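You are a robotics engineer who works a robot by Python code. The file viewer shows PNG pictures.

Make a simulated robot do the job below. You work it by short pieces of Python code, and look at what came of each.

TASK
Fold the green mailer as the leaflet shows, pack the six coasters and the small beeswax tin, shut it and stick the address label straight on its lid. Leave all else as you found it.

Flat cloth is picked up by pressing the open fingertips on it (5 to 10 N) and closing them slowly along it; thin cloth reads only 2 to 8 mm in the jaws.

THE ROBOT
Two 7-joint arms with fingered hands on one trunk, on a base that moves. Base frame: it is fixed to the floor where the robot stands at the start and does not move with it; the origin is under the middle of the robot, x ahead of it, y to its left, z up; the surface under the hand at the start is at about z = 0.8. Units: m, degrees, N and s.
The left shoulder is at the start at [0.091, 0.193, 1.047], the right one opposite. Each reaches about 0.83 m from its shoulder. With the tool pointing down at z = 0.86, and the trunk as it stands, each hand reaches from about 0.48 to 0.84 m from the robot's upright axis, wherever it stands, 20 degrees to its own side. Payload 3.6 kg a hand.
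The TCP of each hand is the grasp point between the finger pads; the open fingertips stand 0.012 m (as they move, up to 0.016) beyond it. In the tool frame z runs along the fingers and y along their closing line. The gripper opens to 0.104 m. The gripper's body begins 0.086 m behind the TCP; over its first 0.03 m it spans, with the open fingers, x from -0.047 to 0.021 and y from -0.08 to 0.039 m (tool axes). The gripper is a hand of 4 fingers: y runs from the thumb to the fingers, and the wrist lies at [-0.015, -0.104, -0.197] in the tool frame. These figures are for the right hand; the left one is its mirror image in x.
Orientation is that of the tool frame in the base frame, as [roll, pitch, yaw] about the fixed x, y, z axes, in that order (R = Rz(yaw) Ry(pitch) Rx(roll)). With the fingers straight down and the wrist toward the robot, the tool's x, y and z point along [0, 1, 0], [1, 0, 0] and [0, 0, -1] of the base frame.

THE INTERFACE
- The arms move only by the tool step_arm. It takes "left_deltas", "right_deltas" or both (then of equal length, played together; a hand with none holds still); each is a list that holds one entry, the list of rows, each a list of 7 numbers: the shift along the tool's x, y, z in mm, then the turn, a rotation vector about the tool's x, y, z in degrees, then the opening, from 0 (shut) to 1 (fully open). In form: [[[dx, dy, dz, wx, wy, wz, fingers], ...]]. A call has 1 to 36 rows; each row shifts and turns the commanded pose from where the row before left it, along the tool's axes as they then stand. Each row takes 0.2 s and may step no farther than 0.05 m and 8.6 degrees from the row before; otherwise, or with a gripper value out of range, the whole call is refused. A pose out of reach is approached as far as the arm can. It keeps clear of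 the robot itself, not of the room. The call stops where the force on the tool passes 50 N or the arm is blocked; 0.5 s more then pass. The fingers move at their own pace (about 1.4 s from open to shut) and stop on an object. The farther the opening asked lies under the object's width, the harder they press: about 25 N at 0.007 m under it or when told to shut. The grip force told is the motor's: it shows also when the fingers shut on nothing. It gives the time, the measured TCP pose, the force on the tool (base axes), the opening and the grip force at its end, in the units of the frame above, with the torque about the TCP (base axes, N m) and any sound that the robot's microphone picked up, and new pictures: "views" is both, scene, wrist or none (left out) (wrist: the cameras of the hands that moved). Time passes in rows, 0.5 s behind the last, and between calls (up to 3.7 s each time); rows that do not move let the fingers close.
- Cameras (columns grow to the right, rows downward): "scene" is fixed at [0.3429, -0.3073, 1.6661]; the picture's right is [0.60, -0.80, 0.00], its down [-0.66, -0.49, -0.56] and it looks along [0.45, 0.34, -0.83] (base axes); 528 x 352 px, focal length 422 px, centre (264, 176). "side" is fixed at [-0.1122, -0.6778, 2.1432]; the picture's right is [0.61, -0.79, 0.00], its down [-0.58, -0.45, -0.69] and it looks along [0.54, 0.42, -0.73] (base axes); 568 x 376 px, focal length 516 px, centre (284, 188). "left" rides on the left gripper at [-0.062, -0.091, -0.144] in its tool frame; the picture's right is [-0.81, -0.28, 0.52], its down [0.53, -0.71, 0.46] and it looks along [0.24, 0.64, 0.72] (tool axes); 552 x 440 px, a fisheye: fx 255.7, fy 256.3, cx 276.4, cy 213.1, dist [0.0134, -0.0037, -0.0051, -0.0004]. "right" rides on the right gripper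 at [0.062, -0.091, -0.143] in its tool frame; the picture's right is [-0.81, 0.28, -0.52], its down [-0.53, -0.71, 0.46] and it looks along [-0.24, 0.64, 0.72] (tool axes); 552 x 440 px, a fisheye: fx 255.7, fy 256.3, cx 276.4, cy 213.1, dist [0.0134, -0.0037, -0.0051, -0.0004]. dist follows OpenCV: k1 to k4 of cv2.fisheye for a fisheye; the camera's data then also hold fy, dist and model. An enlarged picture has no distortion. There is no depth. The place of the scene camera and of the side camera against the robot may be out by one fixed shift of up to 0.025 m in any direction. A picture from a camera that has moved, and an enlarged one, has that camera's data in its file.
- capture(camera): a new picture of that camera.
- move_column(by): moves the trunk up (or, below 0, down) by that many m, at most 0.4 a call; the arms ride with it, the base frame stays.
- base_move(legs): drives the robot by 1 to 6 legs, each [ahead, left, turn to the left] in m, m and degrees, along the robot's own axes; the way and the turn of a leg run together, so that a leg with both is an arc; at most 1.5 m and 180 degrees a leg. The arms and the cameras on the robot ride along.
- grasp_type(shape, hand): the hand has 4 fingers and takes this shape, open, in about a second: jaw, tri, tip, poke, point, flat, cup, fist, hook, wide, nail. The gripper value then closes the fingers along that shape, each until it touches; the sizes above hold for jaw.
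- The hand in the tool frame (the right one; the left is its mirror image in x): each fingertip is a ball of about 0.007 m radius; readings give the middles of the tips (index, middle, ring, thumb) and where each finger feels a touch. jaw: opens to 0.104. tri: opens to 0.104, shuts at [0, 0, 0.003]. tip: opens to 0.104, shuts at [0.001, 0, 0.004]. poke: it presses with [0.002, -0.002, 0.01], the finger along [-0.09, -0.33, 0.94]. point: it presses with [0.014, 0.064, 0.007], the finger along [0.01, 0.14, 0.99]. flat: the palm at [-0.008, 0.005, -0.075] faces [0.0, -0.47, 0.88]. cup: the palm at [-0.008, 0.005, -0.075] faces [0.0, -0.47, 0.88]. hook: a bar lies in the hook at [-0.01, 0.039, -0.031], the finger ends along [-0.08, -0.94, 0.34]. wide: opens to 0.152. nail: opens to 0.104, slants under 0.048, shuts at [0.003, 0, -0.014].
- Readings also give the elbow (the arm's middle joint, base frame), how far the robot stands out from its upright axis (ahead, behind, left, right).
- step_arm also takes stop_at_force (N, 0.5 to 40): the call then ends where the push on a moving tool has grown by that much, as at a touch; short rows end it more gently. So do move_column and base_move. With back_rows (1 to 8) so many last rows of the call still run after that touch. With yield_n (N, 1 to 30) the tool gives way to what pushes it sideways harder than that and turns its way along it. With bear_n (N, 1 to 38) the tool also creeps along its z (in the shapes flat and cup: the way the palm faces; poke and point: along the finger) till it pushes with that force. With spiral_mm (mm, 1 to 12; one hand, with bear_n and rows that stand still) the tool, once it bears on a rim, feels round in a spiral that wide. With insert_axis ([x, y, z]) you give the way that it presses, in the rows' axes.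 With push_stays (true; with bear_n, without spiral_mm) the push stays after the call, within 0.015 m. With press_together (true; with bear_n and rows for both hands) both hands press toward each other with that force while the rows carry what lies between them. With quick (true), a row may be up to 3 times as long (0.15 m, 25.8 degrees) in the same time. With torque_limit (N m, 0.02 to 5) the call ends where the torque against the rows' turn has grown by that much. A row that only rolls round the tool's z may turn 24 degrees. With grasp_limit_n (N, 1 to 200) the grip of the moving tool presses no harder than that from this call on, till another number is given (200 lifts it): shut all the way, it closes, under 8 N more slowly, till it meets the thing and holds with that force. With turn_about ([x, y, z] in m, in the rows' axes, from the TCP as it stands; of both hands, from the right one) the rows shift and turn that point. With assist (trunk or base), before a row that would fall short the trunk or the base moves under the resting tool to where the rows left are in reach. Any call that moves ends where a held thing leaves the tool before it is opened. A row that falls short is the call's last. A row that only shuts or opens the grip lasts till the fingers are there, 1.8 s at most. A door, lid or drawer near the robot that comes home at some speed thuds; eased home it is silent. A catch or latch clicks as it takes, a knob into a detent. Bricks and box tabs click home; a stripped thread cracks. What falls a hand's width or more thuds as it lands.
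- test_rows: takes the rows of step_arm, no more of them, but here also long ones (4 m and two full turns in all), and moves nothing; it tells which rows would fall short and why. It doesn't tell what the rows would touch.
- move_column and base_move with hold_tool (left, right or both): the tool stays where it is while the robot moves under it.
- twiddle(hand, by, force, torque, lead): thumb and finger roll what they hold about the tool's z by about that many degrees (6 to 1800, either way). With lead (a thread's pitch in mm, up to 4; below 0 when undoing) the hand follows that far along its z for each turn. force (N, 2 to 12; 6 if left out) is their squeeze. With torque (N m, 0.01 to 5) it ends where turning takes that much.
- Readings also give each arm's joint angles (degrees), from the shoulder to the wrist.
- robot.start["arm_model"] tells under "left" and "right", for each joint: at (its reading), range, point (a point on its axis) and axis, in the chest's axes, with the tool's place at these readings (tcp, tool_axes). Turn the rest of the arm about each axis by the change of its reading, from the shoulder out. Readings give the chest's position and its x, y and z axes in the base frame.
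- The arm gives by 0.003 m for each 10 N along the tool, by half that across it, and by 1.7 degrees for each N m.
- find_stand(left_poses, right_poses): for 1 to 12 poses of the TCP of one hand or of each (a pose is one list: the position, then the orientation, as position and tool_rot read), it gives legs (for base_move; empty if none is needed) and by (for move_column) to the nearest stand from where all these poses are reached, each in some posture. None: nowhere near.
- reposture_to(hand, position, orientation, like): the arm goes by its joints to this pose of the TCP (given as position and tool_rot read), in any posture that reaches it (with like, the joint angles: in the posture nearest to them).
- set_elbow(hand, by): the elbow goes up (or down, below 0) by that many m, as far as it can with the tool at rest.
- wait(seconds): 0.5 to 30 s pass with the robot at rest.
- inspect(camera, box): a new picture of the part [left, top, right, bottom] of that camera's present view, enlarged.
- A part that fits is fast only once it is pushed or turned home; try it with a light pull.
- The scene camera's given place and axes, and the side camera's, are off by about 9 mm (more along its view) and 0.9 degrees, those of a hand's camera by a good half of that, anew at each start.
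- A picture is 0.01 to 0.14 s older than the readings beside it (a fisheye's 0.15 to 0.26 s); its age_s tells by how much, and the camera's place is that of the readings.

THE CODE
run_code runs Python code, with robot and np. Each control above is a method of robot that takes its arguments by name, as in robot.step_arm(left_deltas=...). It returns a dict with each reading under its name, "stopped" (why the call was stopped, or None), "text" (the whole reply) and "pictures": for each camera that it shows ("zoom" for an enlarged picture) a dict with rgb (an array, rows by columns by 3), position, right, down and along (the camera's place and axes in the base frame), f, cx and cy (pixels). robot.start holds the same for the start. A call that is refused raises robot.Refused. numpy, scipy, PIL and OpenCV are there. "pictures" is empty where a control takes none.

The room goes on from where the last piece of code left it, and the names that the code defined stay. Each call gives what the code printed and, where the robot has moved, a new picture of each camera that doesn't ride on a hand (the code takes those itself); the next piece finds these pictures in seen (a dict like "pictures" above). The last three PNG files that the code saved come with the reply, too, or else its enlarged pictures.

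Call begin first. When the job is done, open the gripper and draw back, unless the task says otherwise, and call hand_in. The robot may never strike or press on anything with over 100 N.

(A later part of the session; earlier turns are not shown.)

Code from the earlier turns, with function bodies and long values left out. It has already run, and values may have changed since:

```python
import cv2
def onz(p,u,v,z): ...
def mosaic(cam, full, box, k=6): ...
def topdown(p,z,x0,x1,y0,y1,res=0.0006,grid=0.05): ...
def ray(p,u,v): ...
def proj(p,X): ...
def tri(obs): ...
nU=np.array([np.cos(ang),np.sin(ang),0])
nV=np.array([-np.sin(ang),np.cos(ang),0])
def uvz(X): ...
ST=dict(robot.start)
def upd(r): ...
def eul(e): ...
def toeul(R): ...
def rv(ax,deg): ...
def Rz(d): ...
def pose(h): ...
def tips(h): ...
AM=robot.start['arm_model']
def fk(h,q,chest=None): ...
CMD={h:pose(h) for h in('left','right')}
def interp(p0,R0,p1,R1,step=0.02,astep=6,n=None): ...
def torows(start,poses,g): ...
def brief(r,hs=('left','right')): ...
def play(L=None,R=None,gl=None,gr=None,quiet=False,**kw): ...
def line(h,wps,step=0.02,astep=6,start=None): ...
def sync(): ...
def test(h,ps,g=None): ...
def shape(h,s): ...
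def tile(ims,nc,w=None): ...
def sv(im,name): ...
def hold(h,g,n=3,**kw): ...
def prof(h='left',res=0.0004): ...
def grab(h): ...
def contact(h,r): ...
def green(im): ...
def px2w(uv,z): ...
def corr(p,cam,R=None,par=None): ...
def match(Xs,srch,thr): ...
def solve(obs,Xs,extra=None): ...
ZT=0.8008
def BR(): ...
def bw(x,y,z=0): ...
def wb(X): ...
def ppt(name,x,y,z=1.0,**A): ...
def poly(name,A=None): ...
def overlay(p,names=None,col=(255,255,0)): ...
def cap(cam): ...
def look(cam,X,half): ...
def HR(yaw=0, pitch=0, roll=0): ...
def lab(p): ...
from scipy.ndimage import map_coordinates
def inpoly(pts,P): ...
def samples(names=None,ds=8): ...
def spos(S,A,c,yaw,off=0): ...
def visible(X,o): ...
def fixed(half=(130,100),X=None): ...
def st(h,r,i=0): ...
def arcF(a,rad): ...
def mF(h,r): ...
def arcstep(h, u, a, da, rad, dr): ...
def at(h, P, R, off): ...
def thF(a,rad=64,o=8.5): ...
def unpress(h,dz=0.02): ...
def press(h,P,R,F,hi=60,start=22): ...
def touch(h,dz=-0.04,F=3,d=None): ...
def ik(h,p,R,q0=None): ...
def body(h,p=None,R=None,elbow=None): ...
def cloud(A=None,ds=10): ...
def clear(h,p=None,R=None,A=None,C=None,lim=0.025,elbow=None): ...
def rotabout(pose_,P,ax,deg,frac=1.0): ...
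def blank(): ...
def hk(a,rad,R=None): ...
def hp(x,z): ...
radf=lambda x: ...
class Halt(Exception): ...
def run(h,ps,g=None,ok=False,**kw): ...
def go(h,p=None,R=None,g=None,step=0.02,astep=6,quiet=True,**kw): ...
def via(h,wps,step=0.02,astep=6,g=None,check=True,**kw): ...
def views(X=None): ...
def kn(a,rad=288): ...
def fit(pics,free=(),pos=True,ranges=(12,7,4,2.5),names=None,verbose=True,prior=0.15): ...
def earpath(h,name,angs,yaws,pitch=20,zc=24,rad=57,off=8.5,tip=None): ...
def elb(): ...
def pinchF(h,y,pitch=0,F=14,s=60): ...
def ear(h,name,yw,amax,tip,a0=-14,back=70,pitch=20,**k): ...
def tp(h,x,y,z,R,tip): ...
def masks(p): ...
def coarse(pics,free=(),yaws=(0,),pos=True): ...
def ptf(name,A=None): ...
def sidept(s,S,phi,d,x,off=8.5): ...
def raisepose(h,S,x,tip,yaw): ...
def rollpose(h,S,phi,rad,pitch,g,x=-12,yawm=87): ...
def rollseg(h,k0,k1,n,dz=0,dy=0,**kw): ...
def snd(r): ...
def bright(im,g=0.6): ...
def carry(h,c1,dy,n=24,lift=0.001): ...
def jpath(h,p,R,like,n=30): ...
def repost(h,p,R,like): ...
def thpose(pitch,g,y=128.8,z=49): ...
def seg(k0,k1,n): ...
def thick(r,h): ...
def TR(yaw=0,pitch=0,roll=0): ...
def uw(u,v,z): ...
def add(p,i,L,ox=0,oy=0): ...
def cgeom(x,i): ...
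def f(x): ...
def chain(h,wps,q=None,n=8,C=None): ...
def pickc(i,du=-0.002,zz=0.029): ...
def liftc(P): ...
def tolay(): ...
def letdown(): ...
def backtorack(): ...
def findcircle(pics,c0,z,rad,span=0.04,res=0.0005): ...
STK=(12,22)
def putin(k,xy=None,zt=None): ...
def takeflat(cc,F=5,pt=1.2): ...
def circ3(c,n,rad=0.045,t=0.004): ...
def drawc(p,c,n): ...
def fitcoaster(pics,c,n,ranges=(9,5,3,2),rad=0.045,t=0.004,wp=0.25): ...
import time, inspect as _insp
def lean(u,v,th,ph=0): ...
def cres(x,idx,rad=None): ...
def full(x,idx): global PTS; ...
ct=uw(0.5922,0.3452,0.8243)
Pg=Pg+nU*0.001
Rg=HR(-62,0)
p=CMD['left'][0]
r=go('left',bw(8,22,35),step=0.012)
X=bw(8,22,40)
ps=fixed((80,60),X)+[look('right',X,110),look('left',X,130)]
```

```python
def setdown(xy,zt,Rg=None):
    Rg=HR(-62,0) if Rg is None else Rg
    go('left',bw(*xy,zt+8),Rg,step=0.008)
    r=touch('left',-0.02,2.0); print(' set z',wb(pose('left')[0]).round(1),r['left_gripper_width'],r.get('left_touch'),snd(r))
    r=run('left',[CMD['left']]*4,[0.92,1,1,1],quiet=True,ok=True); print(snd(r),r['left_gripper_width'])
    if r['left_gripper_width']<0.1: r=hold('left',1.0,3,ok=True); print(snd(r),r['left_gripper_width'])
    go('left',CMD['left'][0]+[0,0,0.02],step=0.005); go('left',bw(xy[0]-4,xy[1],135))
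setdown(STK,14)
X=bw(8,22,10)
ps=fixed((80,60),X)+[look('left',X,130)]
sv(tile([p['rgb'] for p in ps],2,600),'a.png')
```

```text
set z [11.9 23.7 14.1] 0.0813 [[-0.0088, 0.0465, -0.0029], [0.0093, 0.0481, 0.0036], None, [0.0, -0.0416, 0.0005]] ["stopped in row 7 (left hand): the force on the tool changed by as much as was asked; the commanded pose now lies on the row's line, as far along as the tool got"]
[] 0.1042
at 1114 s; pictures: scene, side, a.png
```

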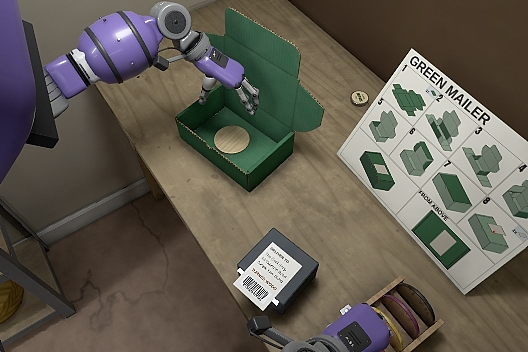

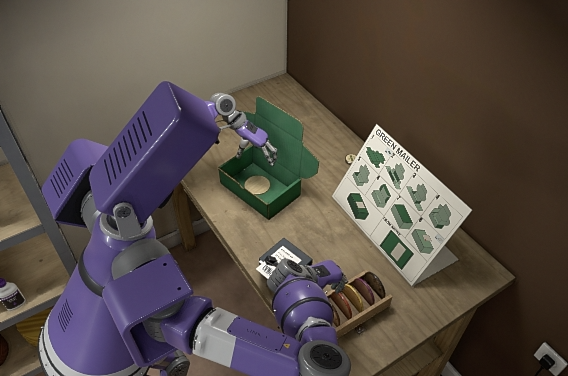

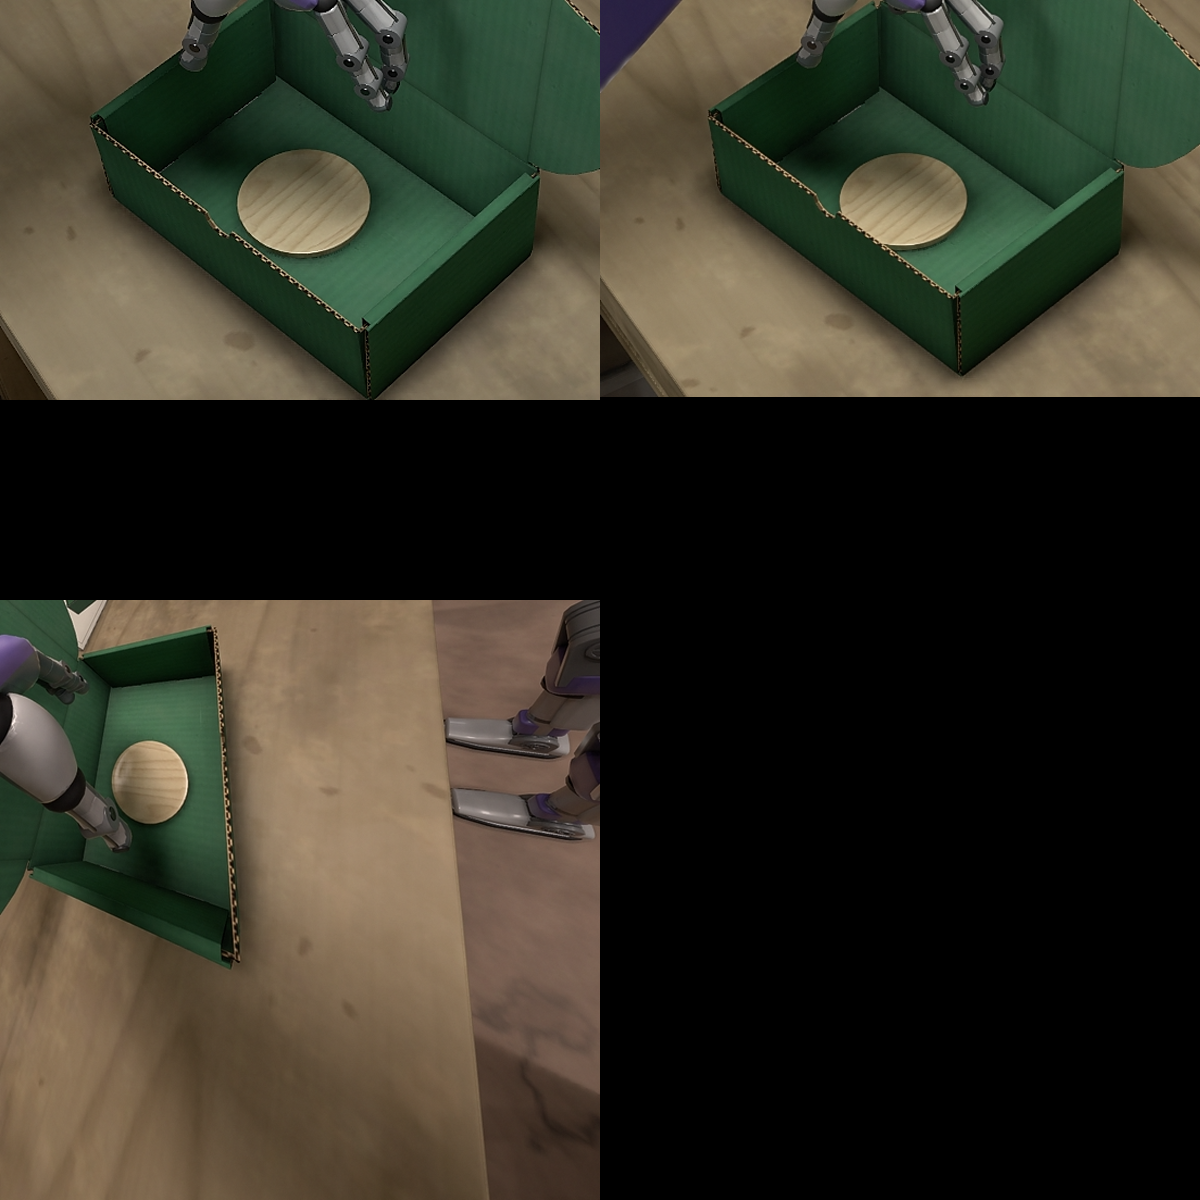

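```python
LW=(uw(0.60,0.44,0.965),TR(-10,0,-15))
def leftwait(): via('left',[(bw(-30,35,140),HR(-55,0)),LW],0.025,7,g=1.0)
HP=uw(0.588,0.30,0.868); HRR=TR(-82,-63)
def tohand():
    wps=[(uw(0.61,-0.03,1.0),TR(0,0)),(uw(0.60,0.12,1.0),TR(-30,-18,15)),(uw(0.59,0.26,0.94),TR(-70,-52)),(HP,HRR)]
    r=via('right',wps,0.025,7); print(' hand',r['right_gripper_width'],r.get('right_touch'),snd(r)); return r
print(clear('right',HP,HRR,lim=0.03))
leftwait()
pickc(1)
tohand()
X=HP+HRR@np.array([-0.006,0,0.029])
ps=fixed((45,35),X)+[look('right',X,110),look('left',X,110)]
cc,nn=fitcoaster(ps[:3],X,-HRR[:,1],t=0.003)
print(HRR.T@(cc-pose('right')[0]),HRR.T@nn)
sv(tile([drawc(p,cc,nn) for p in ps],2,600),'a.png')
```

```text
{}
 w 0.0032 15.9 [ 1.9 -0.6 -0.5] [array([ 0.641, -0.132,  0.875]), array([ 0.64 , -0.151,  0.874]), array([ 0.64 , -0.166,  0.879]), array([ 0.633, -0.139,  0.873])]
 w 0.003 [-0.5, -1.3, 0.1] [] [[0.0063, 0.0047, 0.0023], [-0.0108, 0.004, 0.0036], [-0.0282, 0.0037, -0.0012], [-0.0004, -0.002, 0.0039]]
 hand 0.0035 [[0.007, 0.0053, 0.0032], [-0.0101, 0.0035, 0.0034], [-0.0285, 0.0041, -0.0014], [-0.0013, -0.0027, 0.0035]] []
 coaster [0.5755 0.3282 0.8555] n [-0.014  0.425  0.905] dx [-1.7  4.2  0.7  2.8 -1.6] inl 114 220
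[-0.0069 -0.0027  0.0301] [ 0.0456 -0.9984 -0.0337]
at 1129 s; pictures: scene, side, a.png
```

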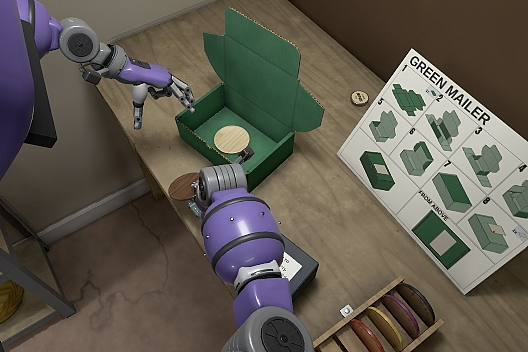

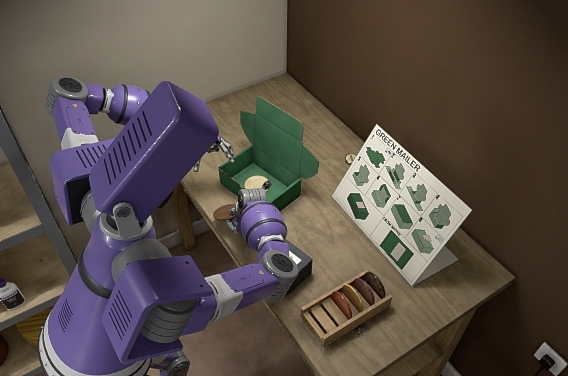

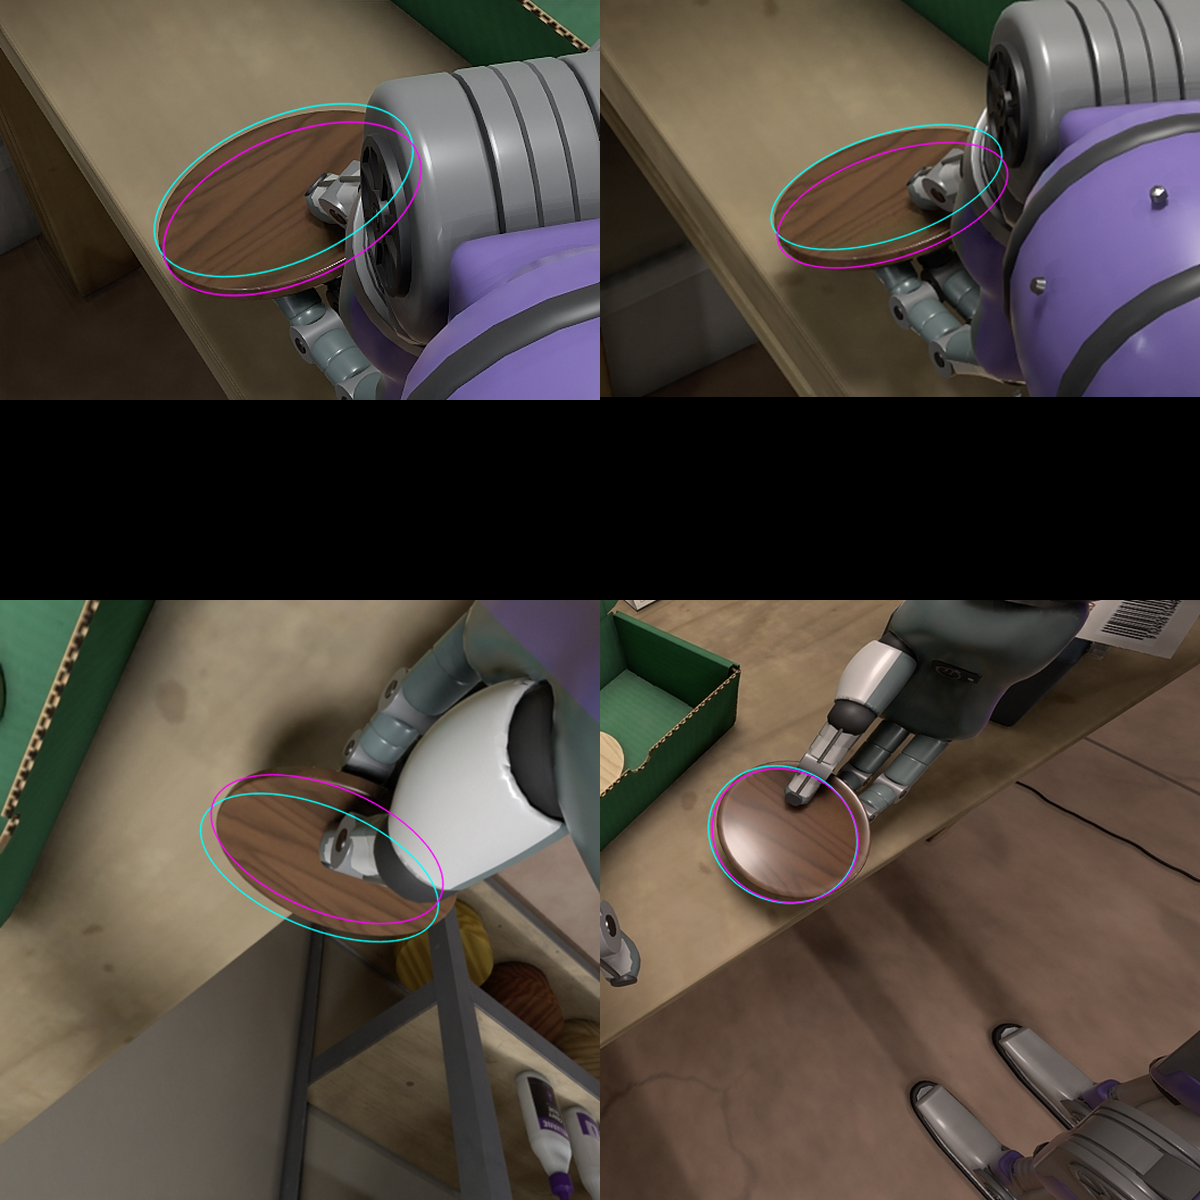

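```python
def edgemap(p):
    if 'lg' not in p: p['lg']=np.log(cv2.GaussianBlur(p['rgb'],(0,0),1.0).astype(np.float32)+12)
    return p['lg']
def disc_score(p,c,n,rad=0.045,t=0.003):
    e1=np.cross(n,[1,0,0.]); e1/=np.linalg.norm(e1); e2=np.cross(n,e1); a=np.linspace(0,2*np.pi,72,endpoint=False)
    def P(a):
        er=np.cos(a)[:,None]*e1+np.sin(a)[:,None]*e2; v=p['position']-(c+rad*er); side=np.where((v*er).sum(1)>0,-1,1)*np.sign(v@n)
        return er,side
    er,side=P(a); X=c+(rad-0.0004)*er+side[:,None]*(t-0.0004)*n; uv=proj(p,X); er2=np.cos(a+.01)[:,None]*e1+np.sin(a+.01)[:,None]*e2
    tt=proj(p,c+(rad-0.0004)*er2+side[:,None]*(t-0.0004)*n)-uv; tt/=np.linalg.norm(tt,axis=1)[:,None]; nr=np.c_[-tt[:,1],tt[:,0]]
    sc=p['f']/np.linalg.norm(c-p['position'])/1000; L=edgemap(p); g=lambda Q:np.stack([map_coordinates(L[...,k],[Q[:,1],Q[:,0]],order=1,mode='nearest') for k in range(3)],-1)
    d=np.linalg.norm(g(uv+nr*sc*0.9)-g(uv-nr*sc*0.9),axis=1); return np.minimum(d,0.35).mean()
def inhand(ps,verbose=True):
    p0,R0=pose('right'); xs=np.arange(-16,5,1.0); zs=np.arange(16,38,1.0); out=[]
    for p in ps:
        S=np.array([[disc_score(p,p0+R0@np.array([x,1,z])/1000,-R0[:,1]) for z in zs] for x in xs]); i,j=np.unravel_index(S.argmax(),S.shape); out.append(S)
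        if verbose: print('  cam',xs[i],zs[j],S.max().round(3),np.median(S).round(3))
    S=sum(out); i,j=np.unravel_index(S.argmax(),S.shape); print('  all',xs[i],zs[j]); return np.array([xs[i],1,zs[j]])/1000
ih=inhand(ps)
p0,R0=pose('right'); cc=p0+R0@ih; nn=-R0[:,1]
sv(tile([drawc(p,cc,nn) for p in ps],2,600),'a.png'); print(uvz(cc))
```

```text
cam -7.0 37.0 0.29 0.156
  cam -5.0 37.0 0.237 0.155
  cam -15.0 37.0 0.228 0.112
  cam -9.0 22.0 0.284 0.106
  all -9.0 22.0
[0.5747 0.3191 0.8561]
at 1129 s; pictures: a.png
```

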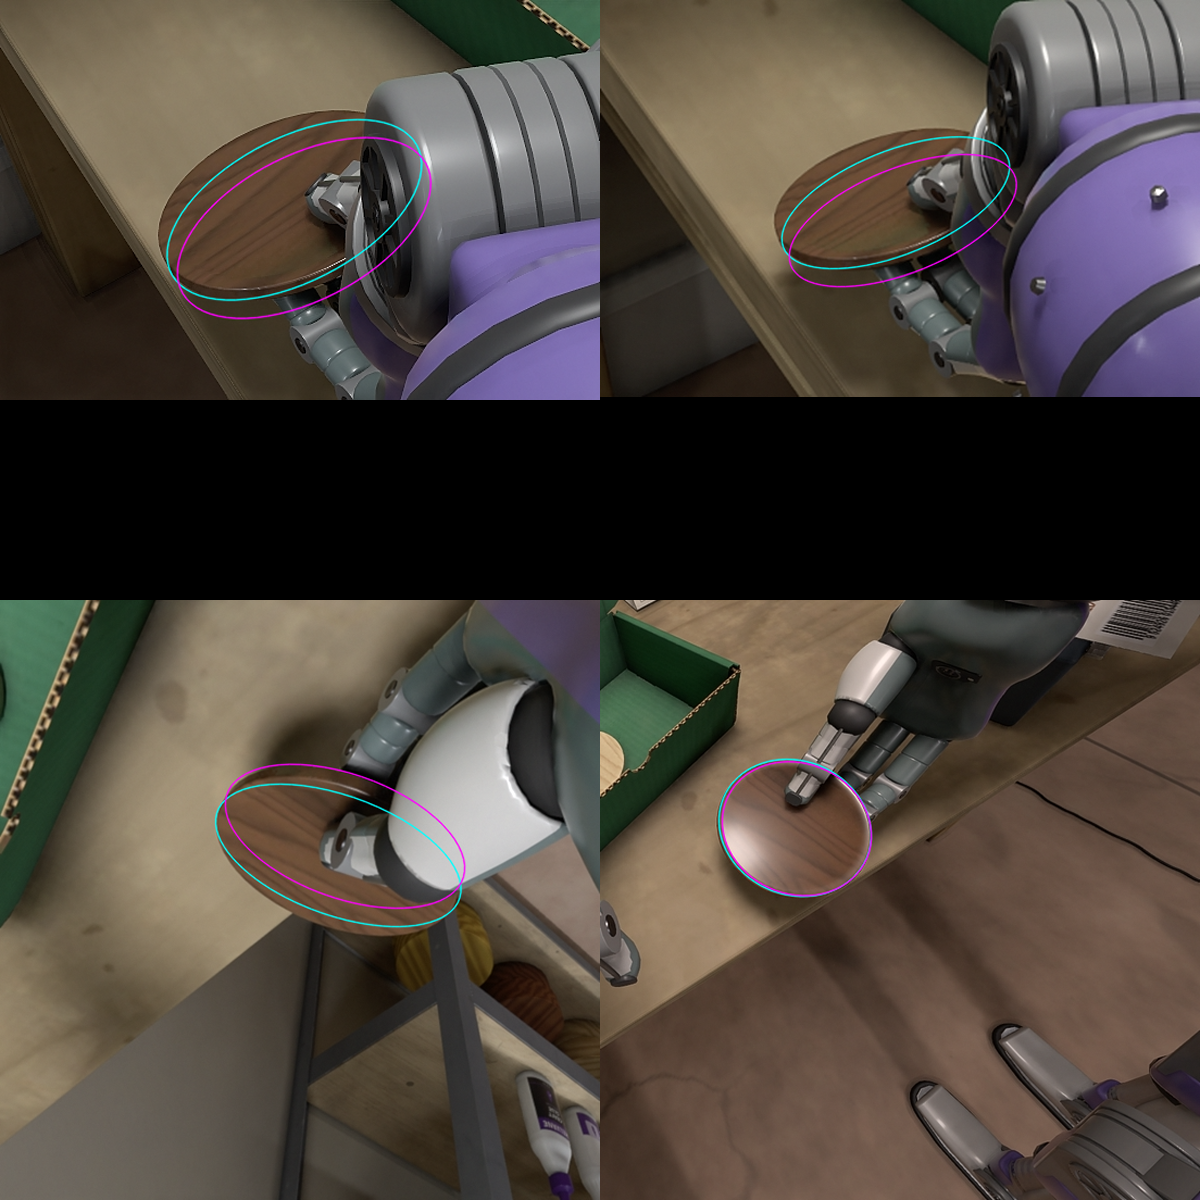

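```python
from scipy.optimize import minimize
def ihgeo(x):
    p0,R0=pose('right'); Q=R0@rv([1,0,0],x[2])@rv([0,0,1],x[3]); piv=p0+R0@np.array([0,0.001+x[4]/1000,0.003])
    return piv+Q@np.array([x[0],0,x[1]-3])/1000,-Q[:,1]
def inhand(ps,x0=(-8,25,4,0,0)):
    f=lambda x:-sum(disc_score(p,*ihgeo(x)) for p in ps)+0.01*x[4]**2
    rs=np.random.RandomState(0); C=np.array(x0)+rs.randn(500,5)*[2.5,3.5,5,2.5,0.7]; sc=np.array([f(x) for x in C]); best=None
    for i in np.argsort(sc)[:5]:
        s=minimize(f,C[i],method='Nelder-Mead',options=dict(initial_simplex=C[i]+np.vstack([np.zeros(5),np.eye(5)*1.2]),maxfev=200))
        if best is None or s.fun<best.fun: best=s
    c,n=ihgeo(best.x); print('  inhand',best.x.round(1),[disc_score(p,c,n).round(2) for p in ps],uvz(c).round(4),uvz(n).round(3)); return c,n
t0=time.time(); cc,nn=inhand(ps); print(time.time()-t0)
sv(tile([drawc(p,cc,nn) for p in ps],2,600),'a.png')
```

```text
inhand [-8.1 24.   7.5  4.2 -0.5] [np.float32(0.27), np.float32(0.27), np.float32(0.16), np.float32(0.26)] [0.5752 0.3225 0.8587] [0.028 0.334 0.942]
8.785308122634888
at 1129 s; pictures: a.png
```

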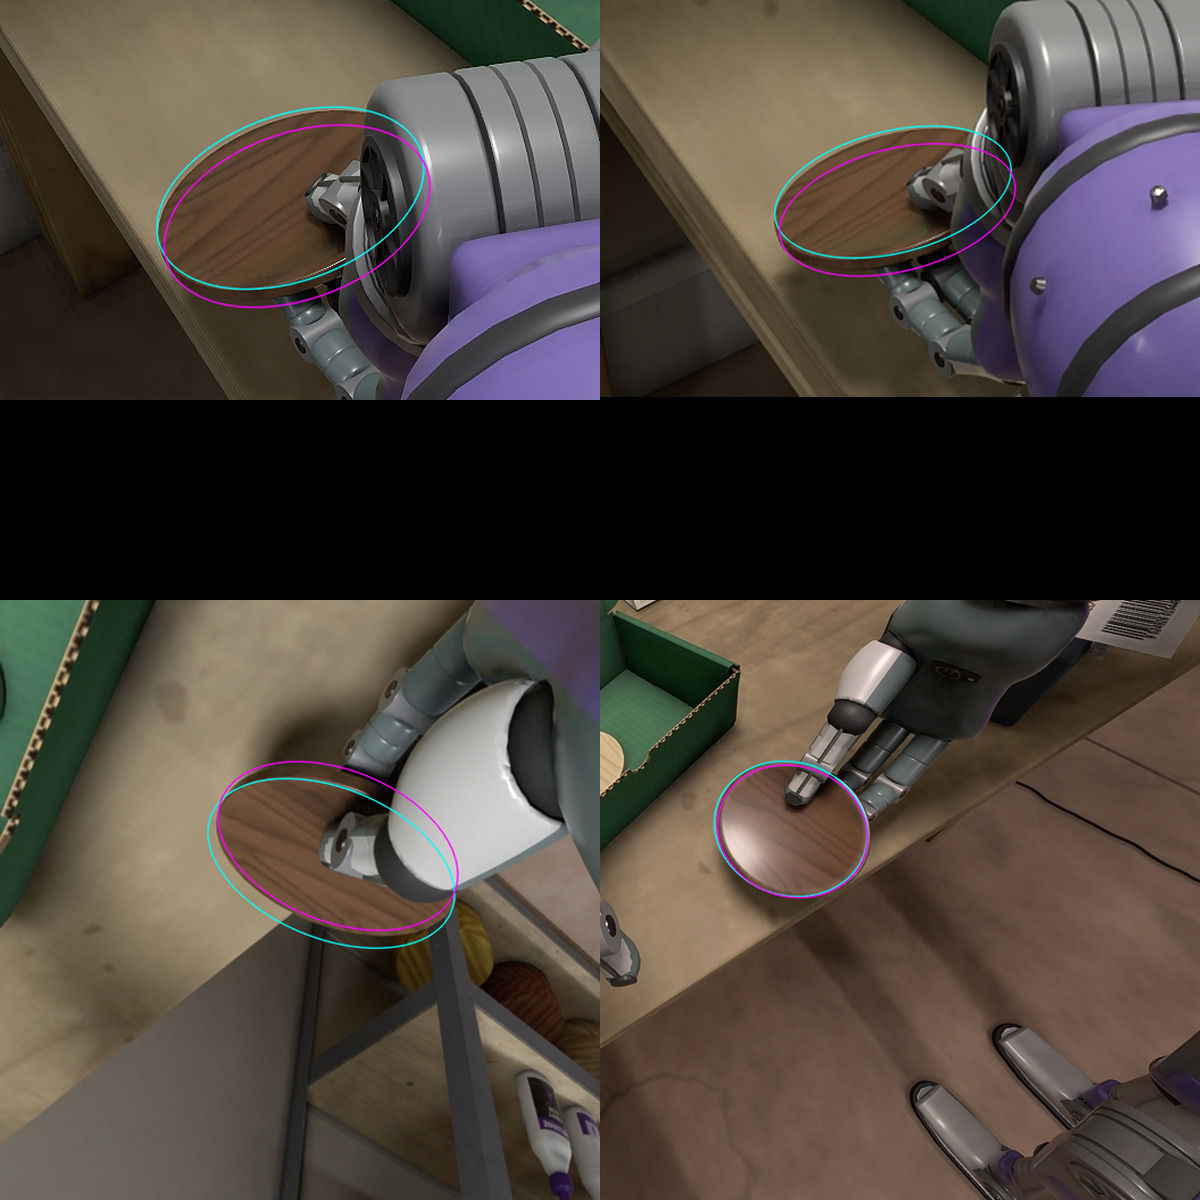

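```python
def lefttake(c,n,dz=0.001):
    z=-n; y=nU-z*(nU@z); y/=np.linalg.norm(y); Rg=np.c_[np.cross(y,z),y,z]; P=c+Rg@np.array([0.0005,-0.001,dz])
    via('left',[(P-z*0.06+nV*0.01,Rg),(P-z*0.025,Rg)],0.018,5,g=1.0)
    r=run('left',line('left',[(P,Rg)],0.005),stop_at_force=2,quiet=True)
    if r['stopped']: raise Halt('left touched early')
    r=hold('left',0.0,2,grasp_limit_n=6); t=r.get('left_touch'); print(' left',r['left_gripper_width'],r['left_wrist_force'],t,'right',r.get('right_touch'),r['right_gripper_width'])
    if not(0.078<r['left_gripper_width']<0.092 and t and t[0] and t[1] and t[3] and max(t[0][2],t[1][2],t[3][2])<0.0045): raise Halt('left grip')
    return Rg
def rightoff():
    r=hold('right',0.22,3,ok=True); t=r.get('left_touch'); print(' opened',r['right_gripper_width'],r['left_gripper_width'],t,snd(r))
    p,R=CMD['right']; r=run('right',line('right',[(p-R[:,2]*0.045,R)],0.008),quiet=True); print(' off',r['left_gripper_width'],r.get('left_touch'),snd(r))
    if not 0.078<r['left_gripper_width']<0.092: raise Halt('lost')
Rg=lefttake(cc,nn)
ps=fixed((50,40),cc)+[look('right',cc,110),look('left',cc,110)]
sv(tile([p['rgb'] for p in ps],2,600),'a.png')
```

```text
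left 0.0849 [-0.9, -1.1, -0.1] [[-0.0078, 0.045, -0.0009], [0.0083, 0.0446, -0.0001], None, [0.0012, -0.0439, 0.0005]] right [[0.0054, 0.0038, 0.0032], [-0.0108, 0.0037, 0.0028], [-0.0273, 0.0035, -0.0009], [-0.0008, -0.0026, 0.0028]] 0.0022
at 1135 s; pictures: scene, side, a.png
```

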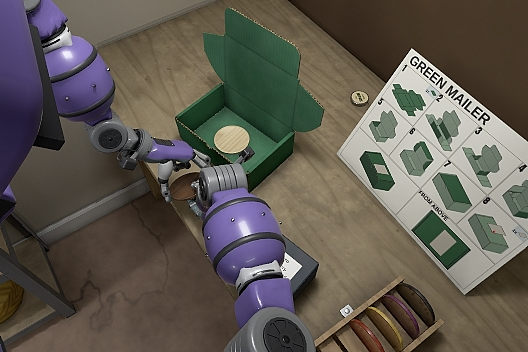

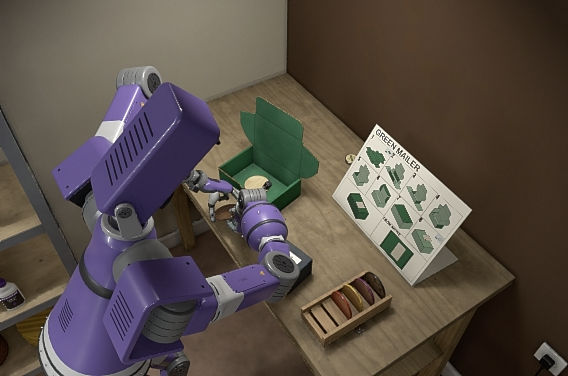

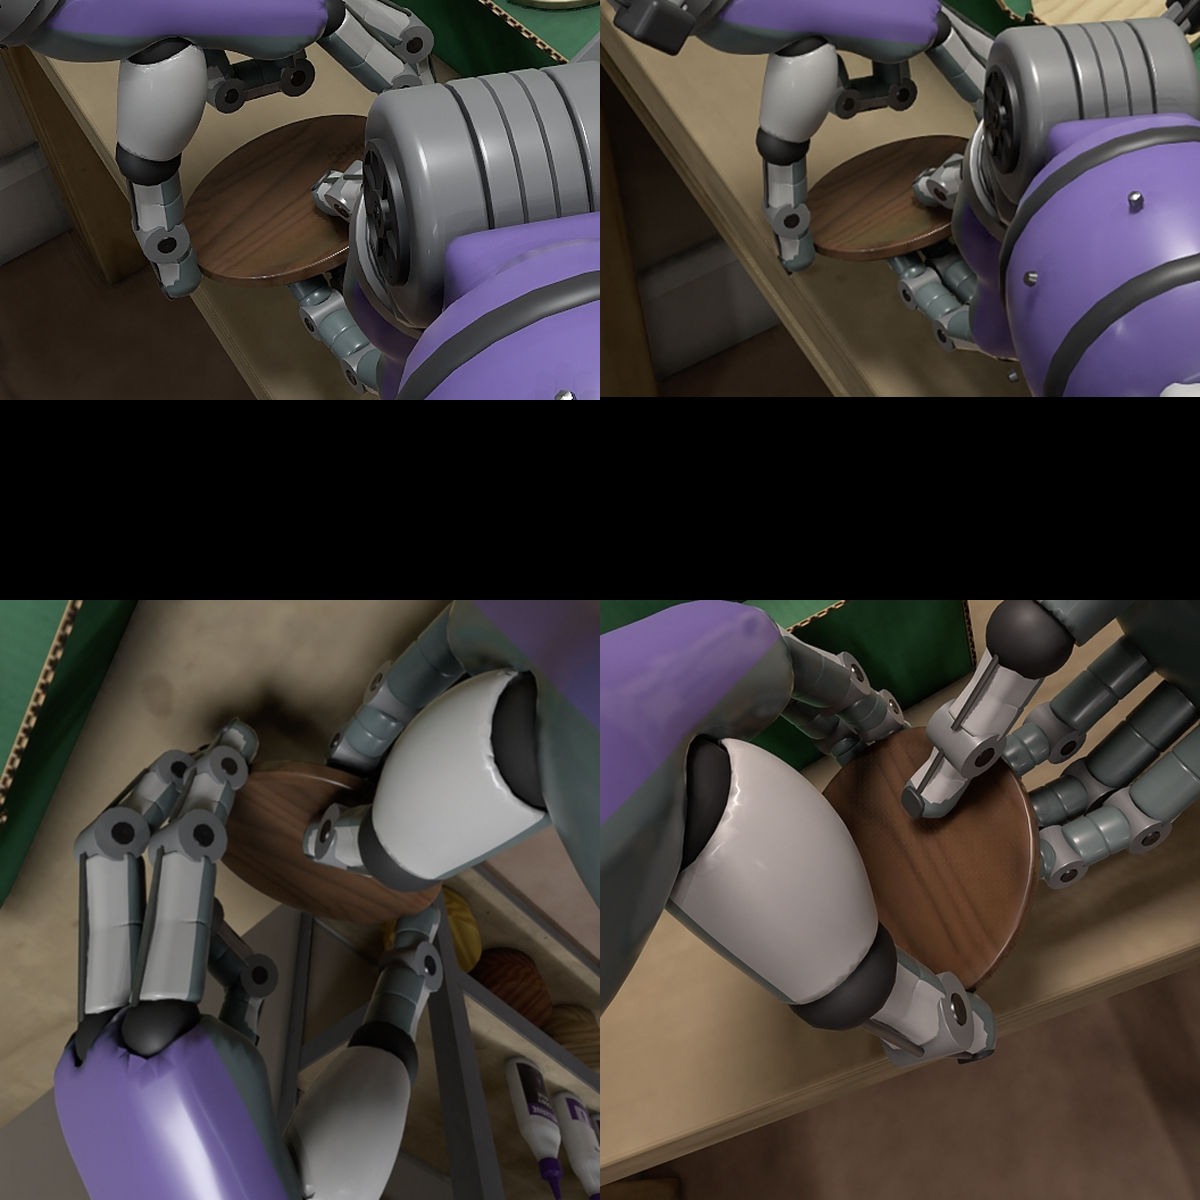

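```python
def carryin(k,xy=None):
    xy=STK if xy is None else xy; p=CMD['left'][0]
    r=via('left',[(p+[0,0,0.045]+nV*0.02,TR(0,0,-10)),(uw(0.605,0.38,0.936),TR(-20,0,0)),(bw(-40,30,135),HR(-55,0)),(bw(xy[0]-4,xy[1],135),HR(-62,0))],0.018,5); 
    t=r.get('left_touch'); print(' over',r['left_gripper_width'],t)
    if not 0.078<r['left_gripper_width']<0.092: raise Halt('lost')
    zt=max(14,2+6*k+4); go('left',bw(xy[0]-3,xy[1],zt+25),step=0.015); setdown(xy,zt)
rightoff()
backtorack()
carryin(1)
X=bw(8,22,10)
ps=fixed((80,60),X)+[look('left',X,80)]
sv(tile([p['rgb'] for p in ps],3,500),'a.png')
```

```text
opened 0.0208 0.0844 [[-0.0074, 0.0448, -0.0008], [0.0077, 0.0454, -0.0001], None, [-0.0001, -0.0442, -0.0003]] []
 off 0.0827 [[-0.0071, 0.0446, -0.0019], [0.0079, 0.0463, -0.0015], None, [-0.0013, -0.0429, -0.0004]] []
 over 0.0826 [[-0.0077, 0.0452, -0.0019], [0.0078, 0.0459, -0.0028], None, [-0.0005, -0.0441, -0.0006]]
  left p [0.8347, 0.1521, 0.8962] e [-179.9, -0.2, 24.2] F [-0.3, -0.2, -0.6] w 0.0826 gf 6.4 q [-66.2, 129.0, 43.0, 61.9, 163.6, -36.3, -80.1]
  >> ['left_touch: [[-0.0083, 0.0456, -0.0014], [0.0084, 0.0467, -0.0035], -, [0.0009, -0.0435, -0.0009]]', 'left hand out of reach, approached as far as the arm can: row 4 (row 4: joint 1, 5 at its end (1 is at the shoulder); short by 0.015 m and 0.0 degrees)', "left joints allow a turn about the tool's z of: [0.0, -40.0]"]
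Traceback (most recent call last):
  File "code117", line 9, in <module>
    carryin(1)
    ~~~~~~~^^^
  File "code117", line 6, in carryin
    zt=max(14,2+6*k+4); go('left',bw(xy[0]-3,xy[1],zt+25),step=0.015); setdown(xy,zt)
                        ~~^^^^^^^^^^^^^^^^^^^^^^^^^^^^^^^^^^^^^^^^^^^
  File "code39", line 7, in go
    def go(h,p=None,R=None,g=None,step=0.02,astep=6,quiet=True,**kw): return run(h,line(h,[(p,R)],step,astep),g,quiet=quiet,**kw)
                                                                             ~~~^^^^^^^^^^^^^^^^^^^^^^^^^^^^^^^^^^^^^^^^^^^^^^^^^
  File "code39", line 5, in run
    brief(r,[h]); raise Halt('stopped/short')
                  ^^^^^^^^^^^^^^^^^^^^^^^^^^^
Halt: stopped/short
at 1148 s; pictures: scene, side
```

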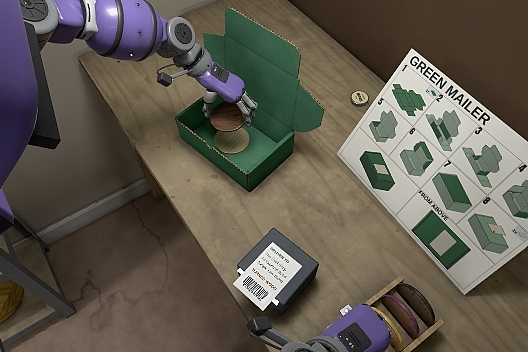

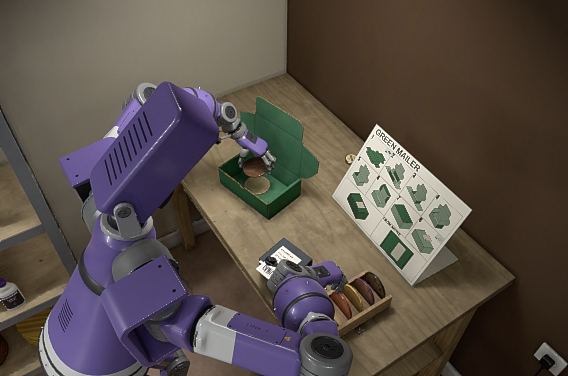

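```python
sync(); go('left',bw(0,22,135),step=0.015); print(ST['left_elbow'],ST['left_joint angles']); elb()
r=upd(robot.set_elbow(hand='left',by=-0.15)); print(snd(r),ST['left_elbow'],ST['left_joint angles'],r['left_gripper_width'],wb(pose('left')[0])); elb()
```

```text
[0.5535, 0.3304, 1.2763] [-58.4, 125.3, 41.1, 69.0, 156.1, -36.7, -72.6]
  elbows L uvz [0.417 0.491 1.276] R [0.251, -0.5003, 1.2605]
[] [0.5495, 0.3411, 1.2637] [-63.8, 122.7, 51.8, 68.8, 145.3, -39.0, -66.4] 0.0794 [ -1.3395  21.3472 137.    ]
  elbows L uvz [0.41  0.5   1.264] R [0.251, -0.5003, 1.2605]
at 1150 s; pictures: scene, side
```

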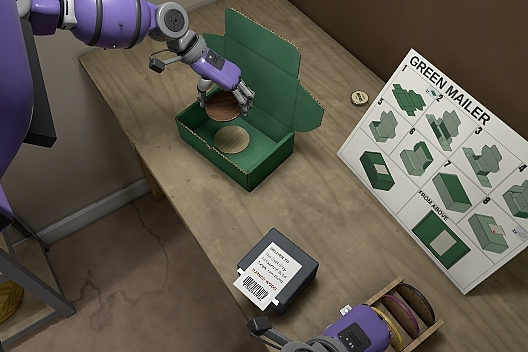

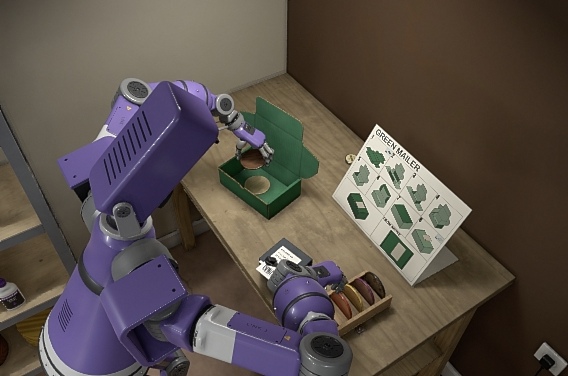

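```python
print(AM['left']['range'])
sync()
for wp in [(bw(-40,30,137),HR(-55,0)),(uw(0.605,0.38,0.936),TR(-20,0,0)),(uw(0.585,0.36,0.92),TR(0,0,-10))]:
    r=via('left',[wp],0.015,5); print(r['left_joint angles'],uvz(np.array(r['left_elbow'])).round(3),r['left_gripper_width'])
r=upd(robot.set_elbow(hand='left',by=-0.12)); print(snd(r),uvz(np.array(r['left_elbow'])).round(3),ST['left_joint angles'],r['left_gripper_width'],r.get('left_touch'))
```

```text
[[-66.0, 170.0], [-23.0, 147.0], [-147.0, 147.0], [2.0, 144.0], [-164.0, 164.0], [-115.0, 115.0], [-172.0, 172.0]]
[-55.2, 114.8, 43.7, 84.8, 133.7, -29.3, -50.7] [0.373 0.522 1.274] 0.0795
[-26.2, 141.2, -12.8, 116.8, 125.9, 19.1, -4.8] [0.411 0.448 1.4  ] 0.0801
[-28.7, 140.3, -12.7, 123.5, 146.8, 28.6, -5.2] [0.417 0.454 1.392] 0.0799
[] [0.391 0.482 1.376] [-27.0, 132.4, -8.9, 123.4, 158.4, 24.6, -22.6] 0.081 [[-0.008, 0.0459, -0.0024], [0.0081, 0.0458, -0.0041], None, [0.0003, -0.0423, 0.0]]
at 1155 s; pictures: scene, side
```

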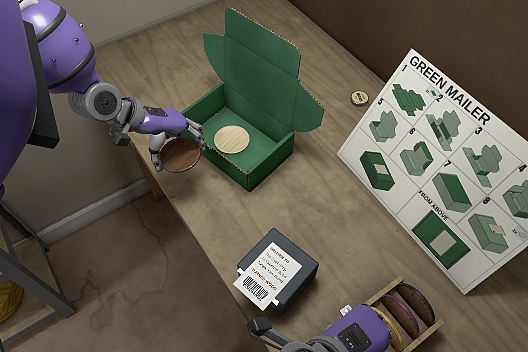

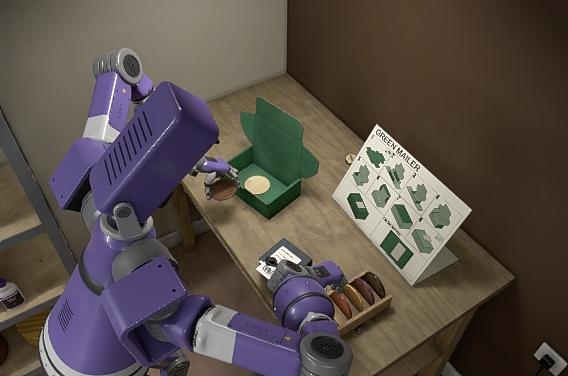

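```python
QL=[20,71,-18,138,27,-71,63]
def jp2(h,q0,q1,n=24):
    C=cloud(); worst={}; T=[];tilt=[]
    for t in np.linspace(0,1,n+1):
        a,B_,pts=fk(h,q0+(q1-q0)*t); T.append(uvz(a)); tilt.append(np.degrees(np.arccos(-B_[2,2])))
        for k,v in clear(h,a,B_,C=C,elbow=pts[3],lim=0.04).items(): worst[k]=min(v,worst.get(k,99))
    T=np.array(T); print(q0.round(),q1.round(),'\n   ',T.min(0).round(3),T.max(0).round(3),'tilt',int(max(tilt)),worst)
q0=np.array(ST['left_joint angles'],float)
for P,R in [(uw(0.585,0.36,0.98),TR(0,0,-10)),(uw(0.60,0.42,1.0),TR(-20,0,0)),(uw(0.62,0.42,1.0),TR(-20,20,0)),(uw(0.62,0.45,1.0),TR(-40,0,0))]:
    qa,e=ik('left',P,R,q0); qb,e2=ik('left',P,R,QL); print(e,e2); jp2('left',qa,qb)
```

```text
0.006605472897334928 0.0460738241589849
[-12. 137. -16. 128. 160.  18. -21.] [ 21.  93. -22. 128.  55. -41.  57.] 
    [0.535 0.317 0.977] [0.585 0.36  0.995] tilt 24 {}
0.030436266619028162 0.06231365144595161
code120:5: RuntimeWarning: invalid value encountered in arccos
  a,B_,pts=fk(h,q0+(q1-q0)*t); T.append(uvz(a)); tilt.append(np.degrees(np.arccos(-B_[2,2])))
Traceback (most recent call last):
  File "code120", line 10, in <module>
    qa,e=ik('left',P,R,q0); qb,e2=ik('left',P,R,QL); print(e,e2); jp2('left',qa,qb)
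                                                                  ~~~^^^^^^^^^^^^^^
  File "code120", line 7, in jp2
    T=np.array(T); print(q0.round(),q1.round(),'\n   ',T.min(0).round(3),T.max(0).round(3),'tilt',int(max(tilt)),worst)
                                                                                                  ~~~^^^^^^^^^^^
ValueError: cannot convert float NaN to integer
at 1155 s; pictures: none, as the robot has not moved
```

```python
def jp2(h,q0,q1,n=24):
    C=cloud(); worst={}; T=[];tilt=[]
    for t in np.linspace(0,1,n+1):
        a,B_,pts=fk(h,q0+(q1-q0)*t); T.append(uvz(a)); tilt.append(np.degrees(np.arccos(np.clip(-B_[2,2],-1,1))))
        for k,v in clear(h,a,B_,C=C,elbow=pts[3],lim=0.04).items(): worst[k]=min(v,worst.get(k,99))
    T=np.array(T); print(q0.round(),q1.round(),'\n   ',T.min(0).round(3),T.max(0).round(3),'tilt',int(max(tilt)),worst,'elbow',uvz(pts[3]).round(2))
for P,R in [(uw(0.62,0.37,0.97),TR(-10,0,0)),(uw(0.63,0.38,0.96),TR(-20,0,0))]:
    qa,e=ik('left',P,R,q0)
    for like in (QL,[20,55,-18,125,15,-75,60]):
        qb,e2=ik('left',P,R,like); jp2('left',qa,qb)
chain('left',[(P,R),(bw(-40,30,135),HR(-55,0)),(bw(8,22,135),HR(-62,0)),(bw(12,22,14),HR(-62,0))],q=qb)
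print(ST['chest position'],ST['chest axes'])
```

```text
[-20. 143. -11. 121. 158.  17. -25.] [ 29.  73. -17. 121.  55. -59.  29.] 
    [0.558 0.354 0.965] [0.62  0.37  0.988] tilt 14 {} elbow [0.27 0.54 1.16]
[-20. 143. -11. 121. 158.  17. -25.] [ 25.  68. -10. 121.  54. -64.  25.] 
    [0.559 0.343 0.966] [0.62  0.37  0.986] tilt 15 {} elbow [0.26 0.54 1.14]
[-21. 133.  -6. 114. 148.   7. -31.] [ 29.  71. -15. 114.  65. -56.  10.] 
    [0.586 0.38  0.958] [0.63  0.393 0.978] tilt 7 {} elbow [0.27 0.54 1.15]
[-21. 133.  -6. 114. 148.   7. -31.] [ 25.  65.  -7. 114.  63. -63.   6.] 
    [0.586 0.379 0.959] [0.63  0.385 0.977] tilt 8 {} elbow [0.27 0.53 1.12]
   [ 25.  65.  -7. 114.  63. -63.   6.] 0.0 [0.27 0.53 1.12] {}
   [ 46.  54. -17.  85.  78. -69. -36.] 0.0 [0.34 0.5  1.1 ] {}
   [ 61.  46. -23.  65.  78. -75. -52.] 0.0 [0.4  0.46 1.11] {}
   [ 60.  36. -24.  42.  78. -65. -70.] 0.0 [0.41 0.42 1.08] {'palm-lid': 14}
[0.21, -0.0123, 1.2606] [[0.8938, -0.3088, -0.3251], [0.3265, 0.9452, 0.0001], [0.3073, -0.1062, 0.9457]]
at 1155 s; pictures: none, as the robot has not moved
```

```python
sync(); P,R=uw(0.63,0.38,0.96),TR(-20,0,0)
via('left',[(uw(0.595,0.37,0.95),TR(-10,0,-3)),(P,R)],0.012,4); print(ST['left_joint angles'])
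QL2=[25,65,-7,114,63,-63,6]
q1,_=ik('left',P,R,QL2); jp2('left',np.array(ST['left_joint angles'],float),q1)
r=repost('left',P,R,QL2); print(r.get('left_touch'))
if not 0.078<r['left_gripper_width']<0.092: raise Halt('lost')
def carryin2(k,xy=None):
    xy=STK if xy is None else xy
    r=via('left',[(bw(-40,30,140),HR(-55,0)),(bw(xy[0]-4,xy[1],135),HR(-62,0))],0.018,5)
    t=r.get('left_touch'); print(' over',r['left_gripper_width'],t,r['left_joint angles'])
    if not 0.078<r['left_gripper_width']<0.092: raise Halt('lost')
    zt=max(14,2+6*k+4); via('left',[(bw(xy[0]-3,xy[1],zt+25),HR(-62,0))],0.015); setdown(xy,zt); print(ST['left_joint angles'])
carryin2(1)
X=bw(8,22,10)
ps=fixed((80,60),X)+[look('left',X,80)]
sv(tile([p['rgb'] for p in ps],3,500),'a.png')
```

```text
[-21.6, 133.9, -6.5, 114.1, 142.5, 7.4, -24.9]
[-22. 134.  -6. 114. 142.   7. -25.] [ 25.  64.  -7. 114.  63. -63.   6.] 
    [0.587 0.38  0.958] [0.63  0.389 0.974] tilt 7 {} elbow [0.27 0.53 1.12]
q0 [-21.6 133.9  -6.5 114.1 142.5   7.4 -24.9] q1 [ 25.  64.  -7. 114.  63. -63.   6.] 0.0
tcp range [-148.   17.  157.] [-108.   36.  174.] {}
  left p [0.7194, 0.157, 0.9601] e [179.9, 0.1, 51.0] F [1.2, -0.5, -0.2] w 0.0817 gf 6.0 q [25.7, 64.8, -7.8, 114.1, 63.1, -62.7, 6.1]
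  >> ['left_touch: [[-0.0093, 0.0454, -0.0024], [0.0069, 0.046, -0.0036], -, [-0.0008, -0.0425, 0.0]]']
[[-0.0093, 0.0454, -0.0024], [0.0069, 0.046, -0.0036], None, [-0.0008, -0.0425, 0.0]]
 over 0.0817 [[-0.0081, 0.0452, -0.0023], [0.007, 0.0463, -0.0039], None, [0.0001, -0.0426, 0.0002]] [62.0, 46.2, -23.8, 65.3, 78.2, -75.2, -51.0]
 set z [12.6 21.4 16.1] 0.0826 [[-0.0081, 0.046, -0.0021], [0.0084, 0.0442, 0.0042], None, [0.0001, -0.0432, 0.0002]] ["stopped in row 5 (left hand): the force on the tool changed by as much as was asked; the commanded pose now lies on the row's line, as far along as the tool got"]
[] 0.1036
[61.1, 45.9, -22.1, 66.0, 77.1, -75.9, -50.9]
at 1172 s; pictures: scene, side, a.png
```

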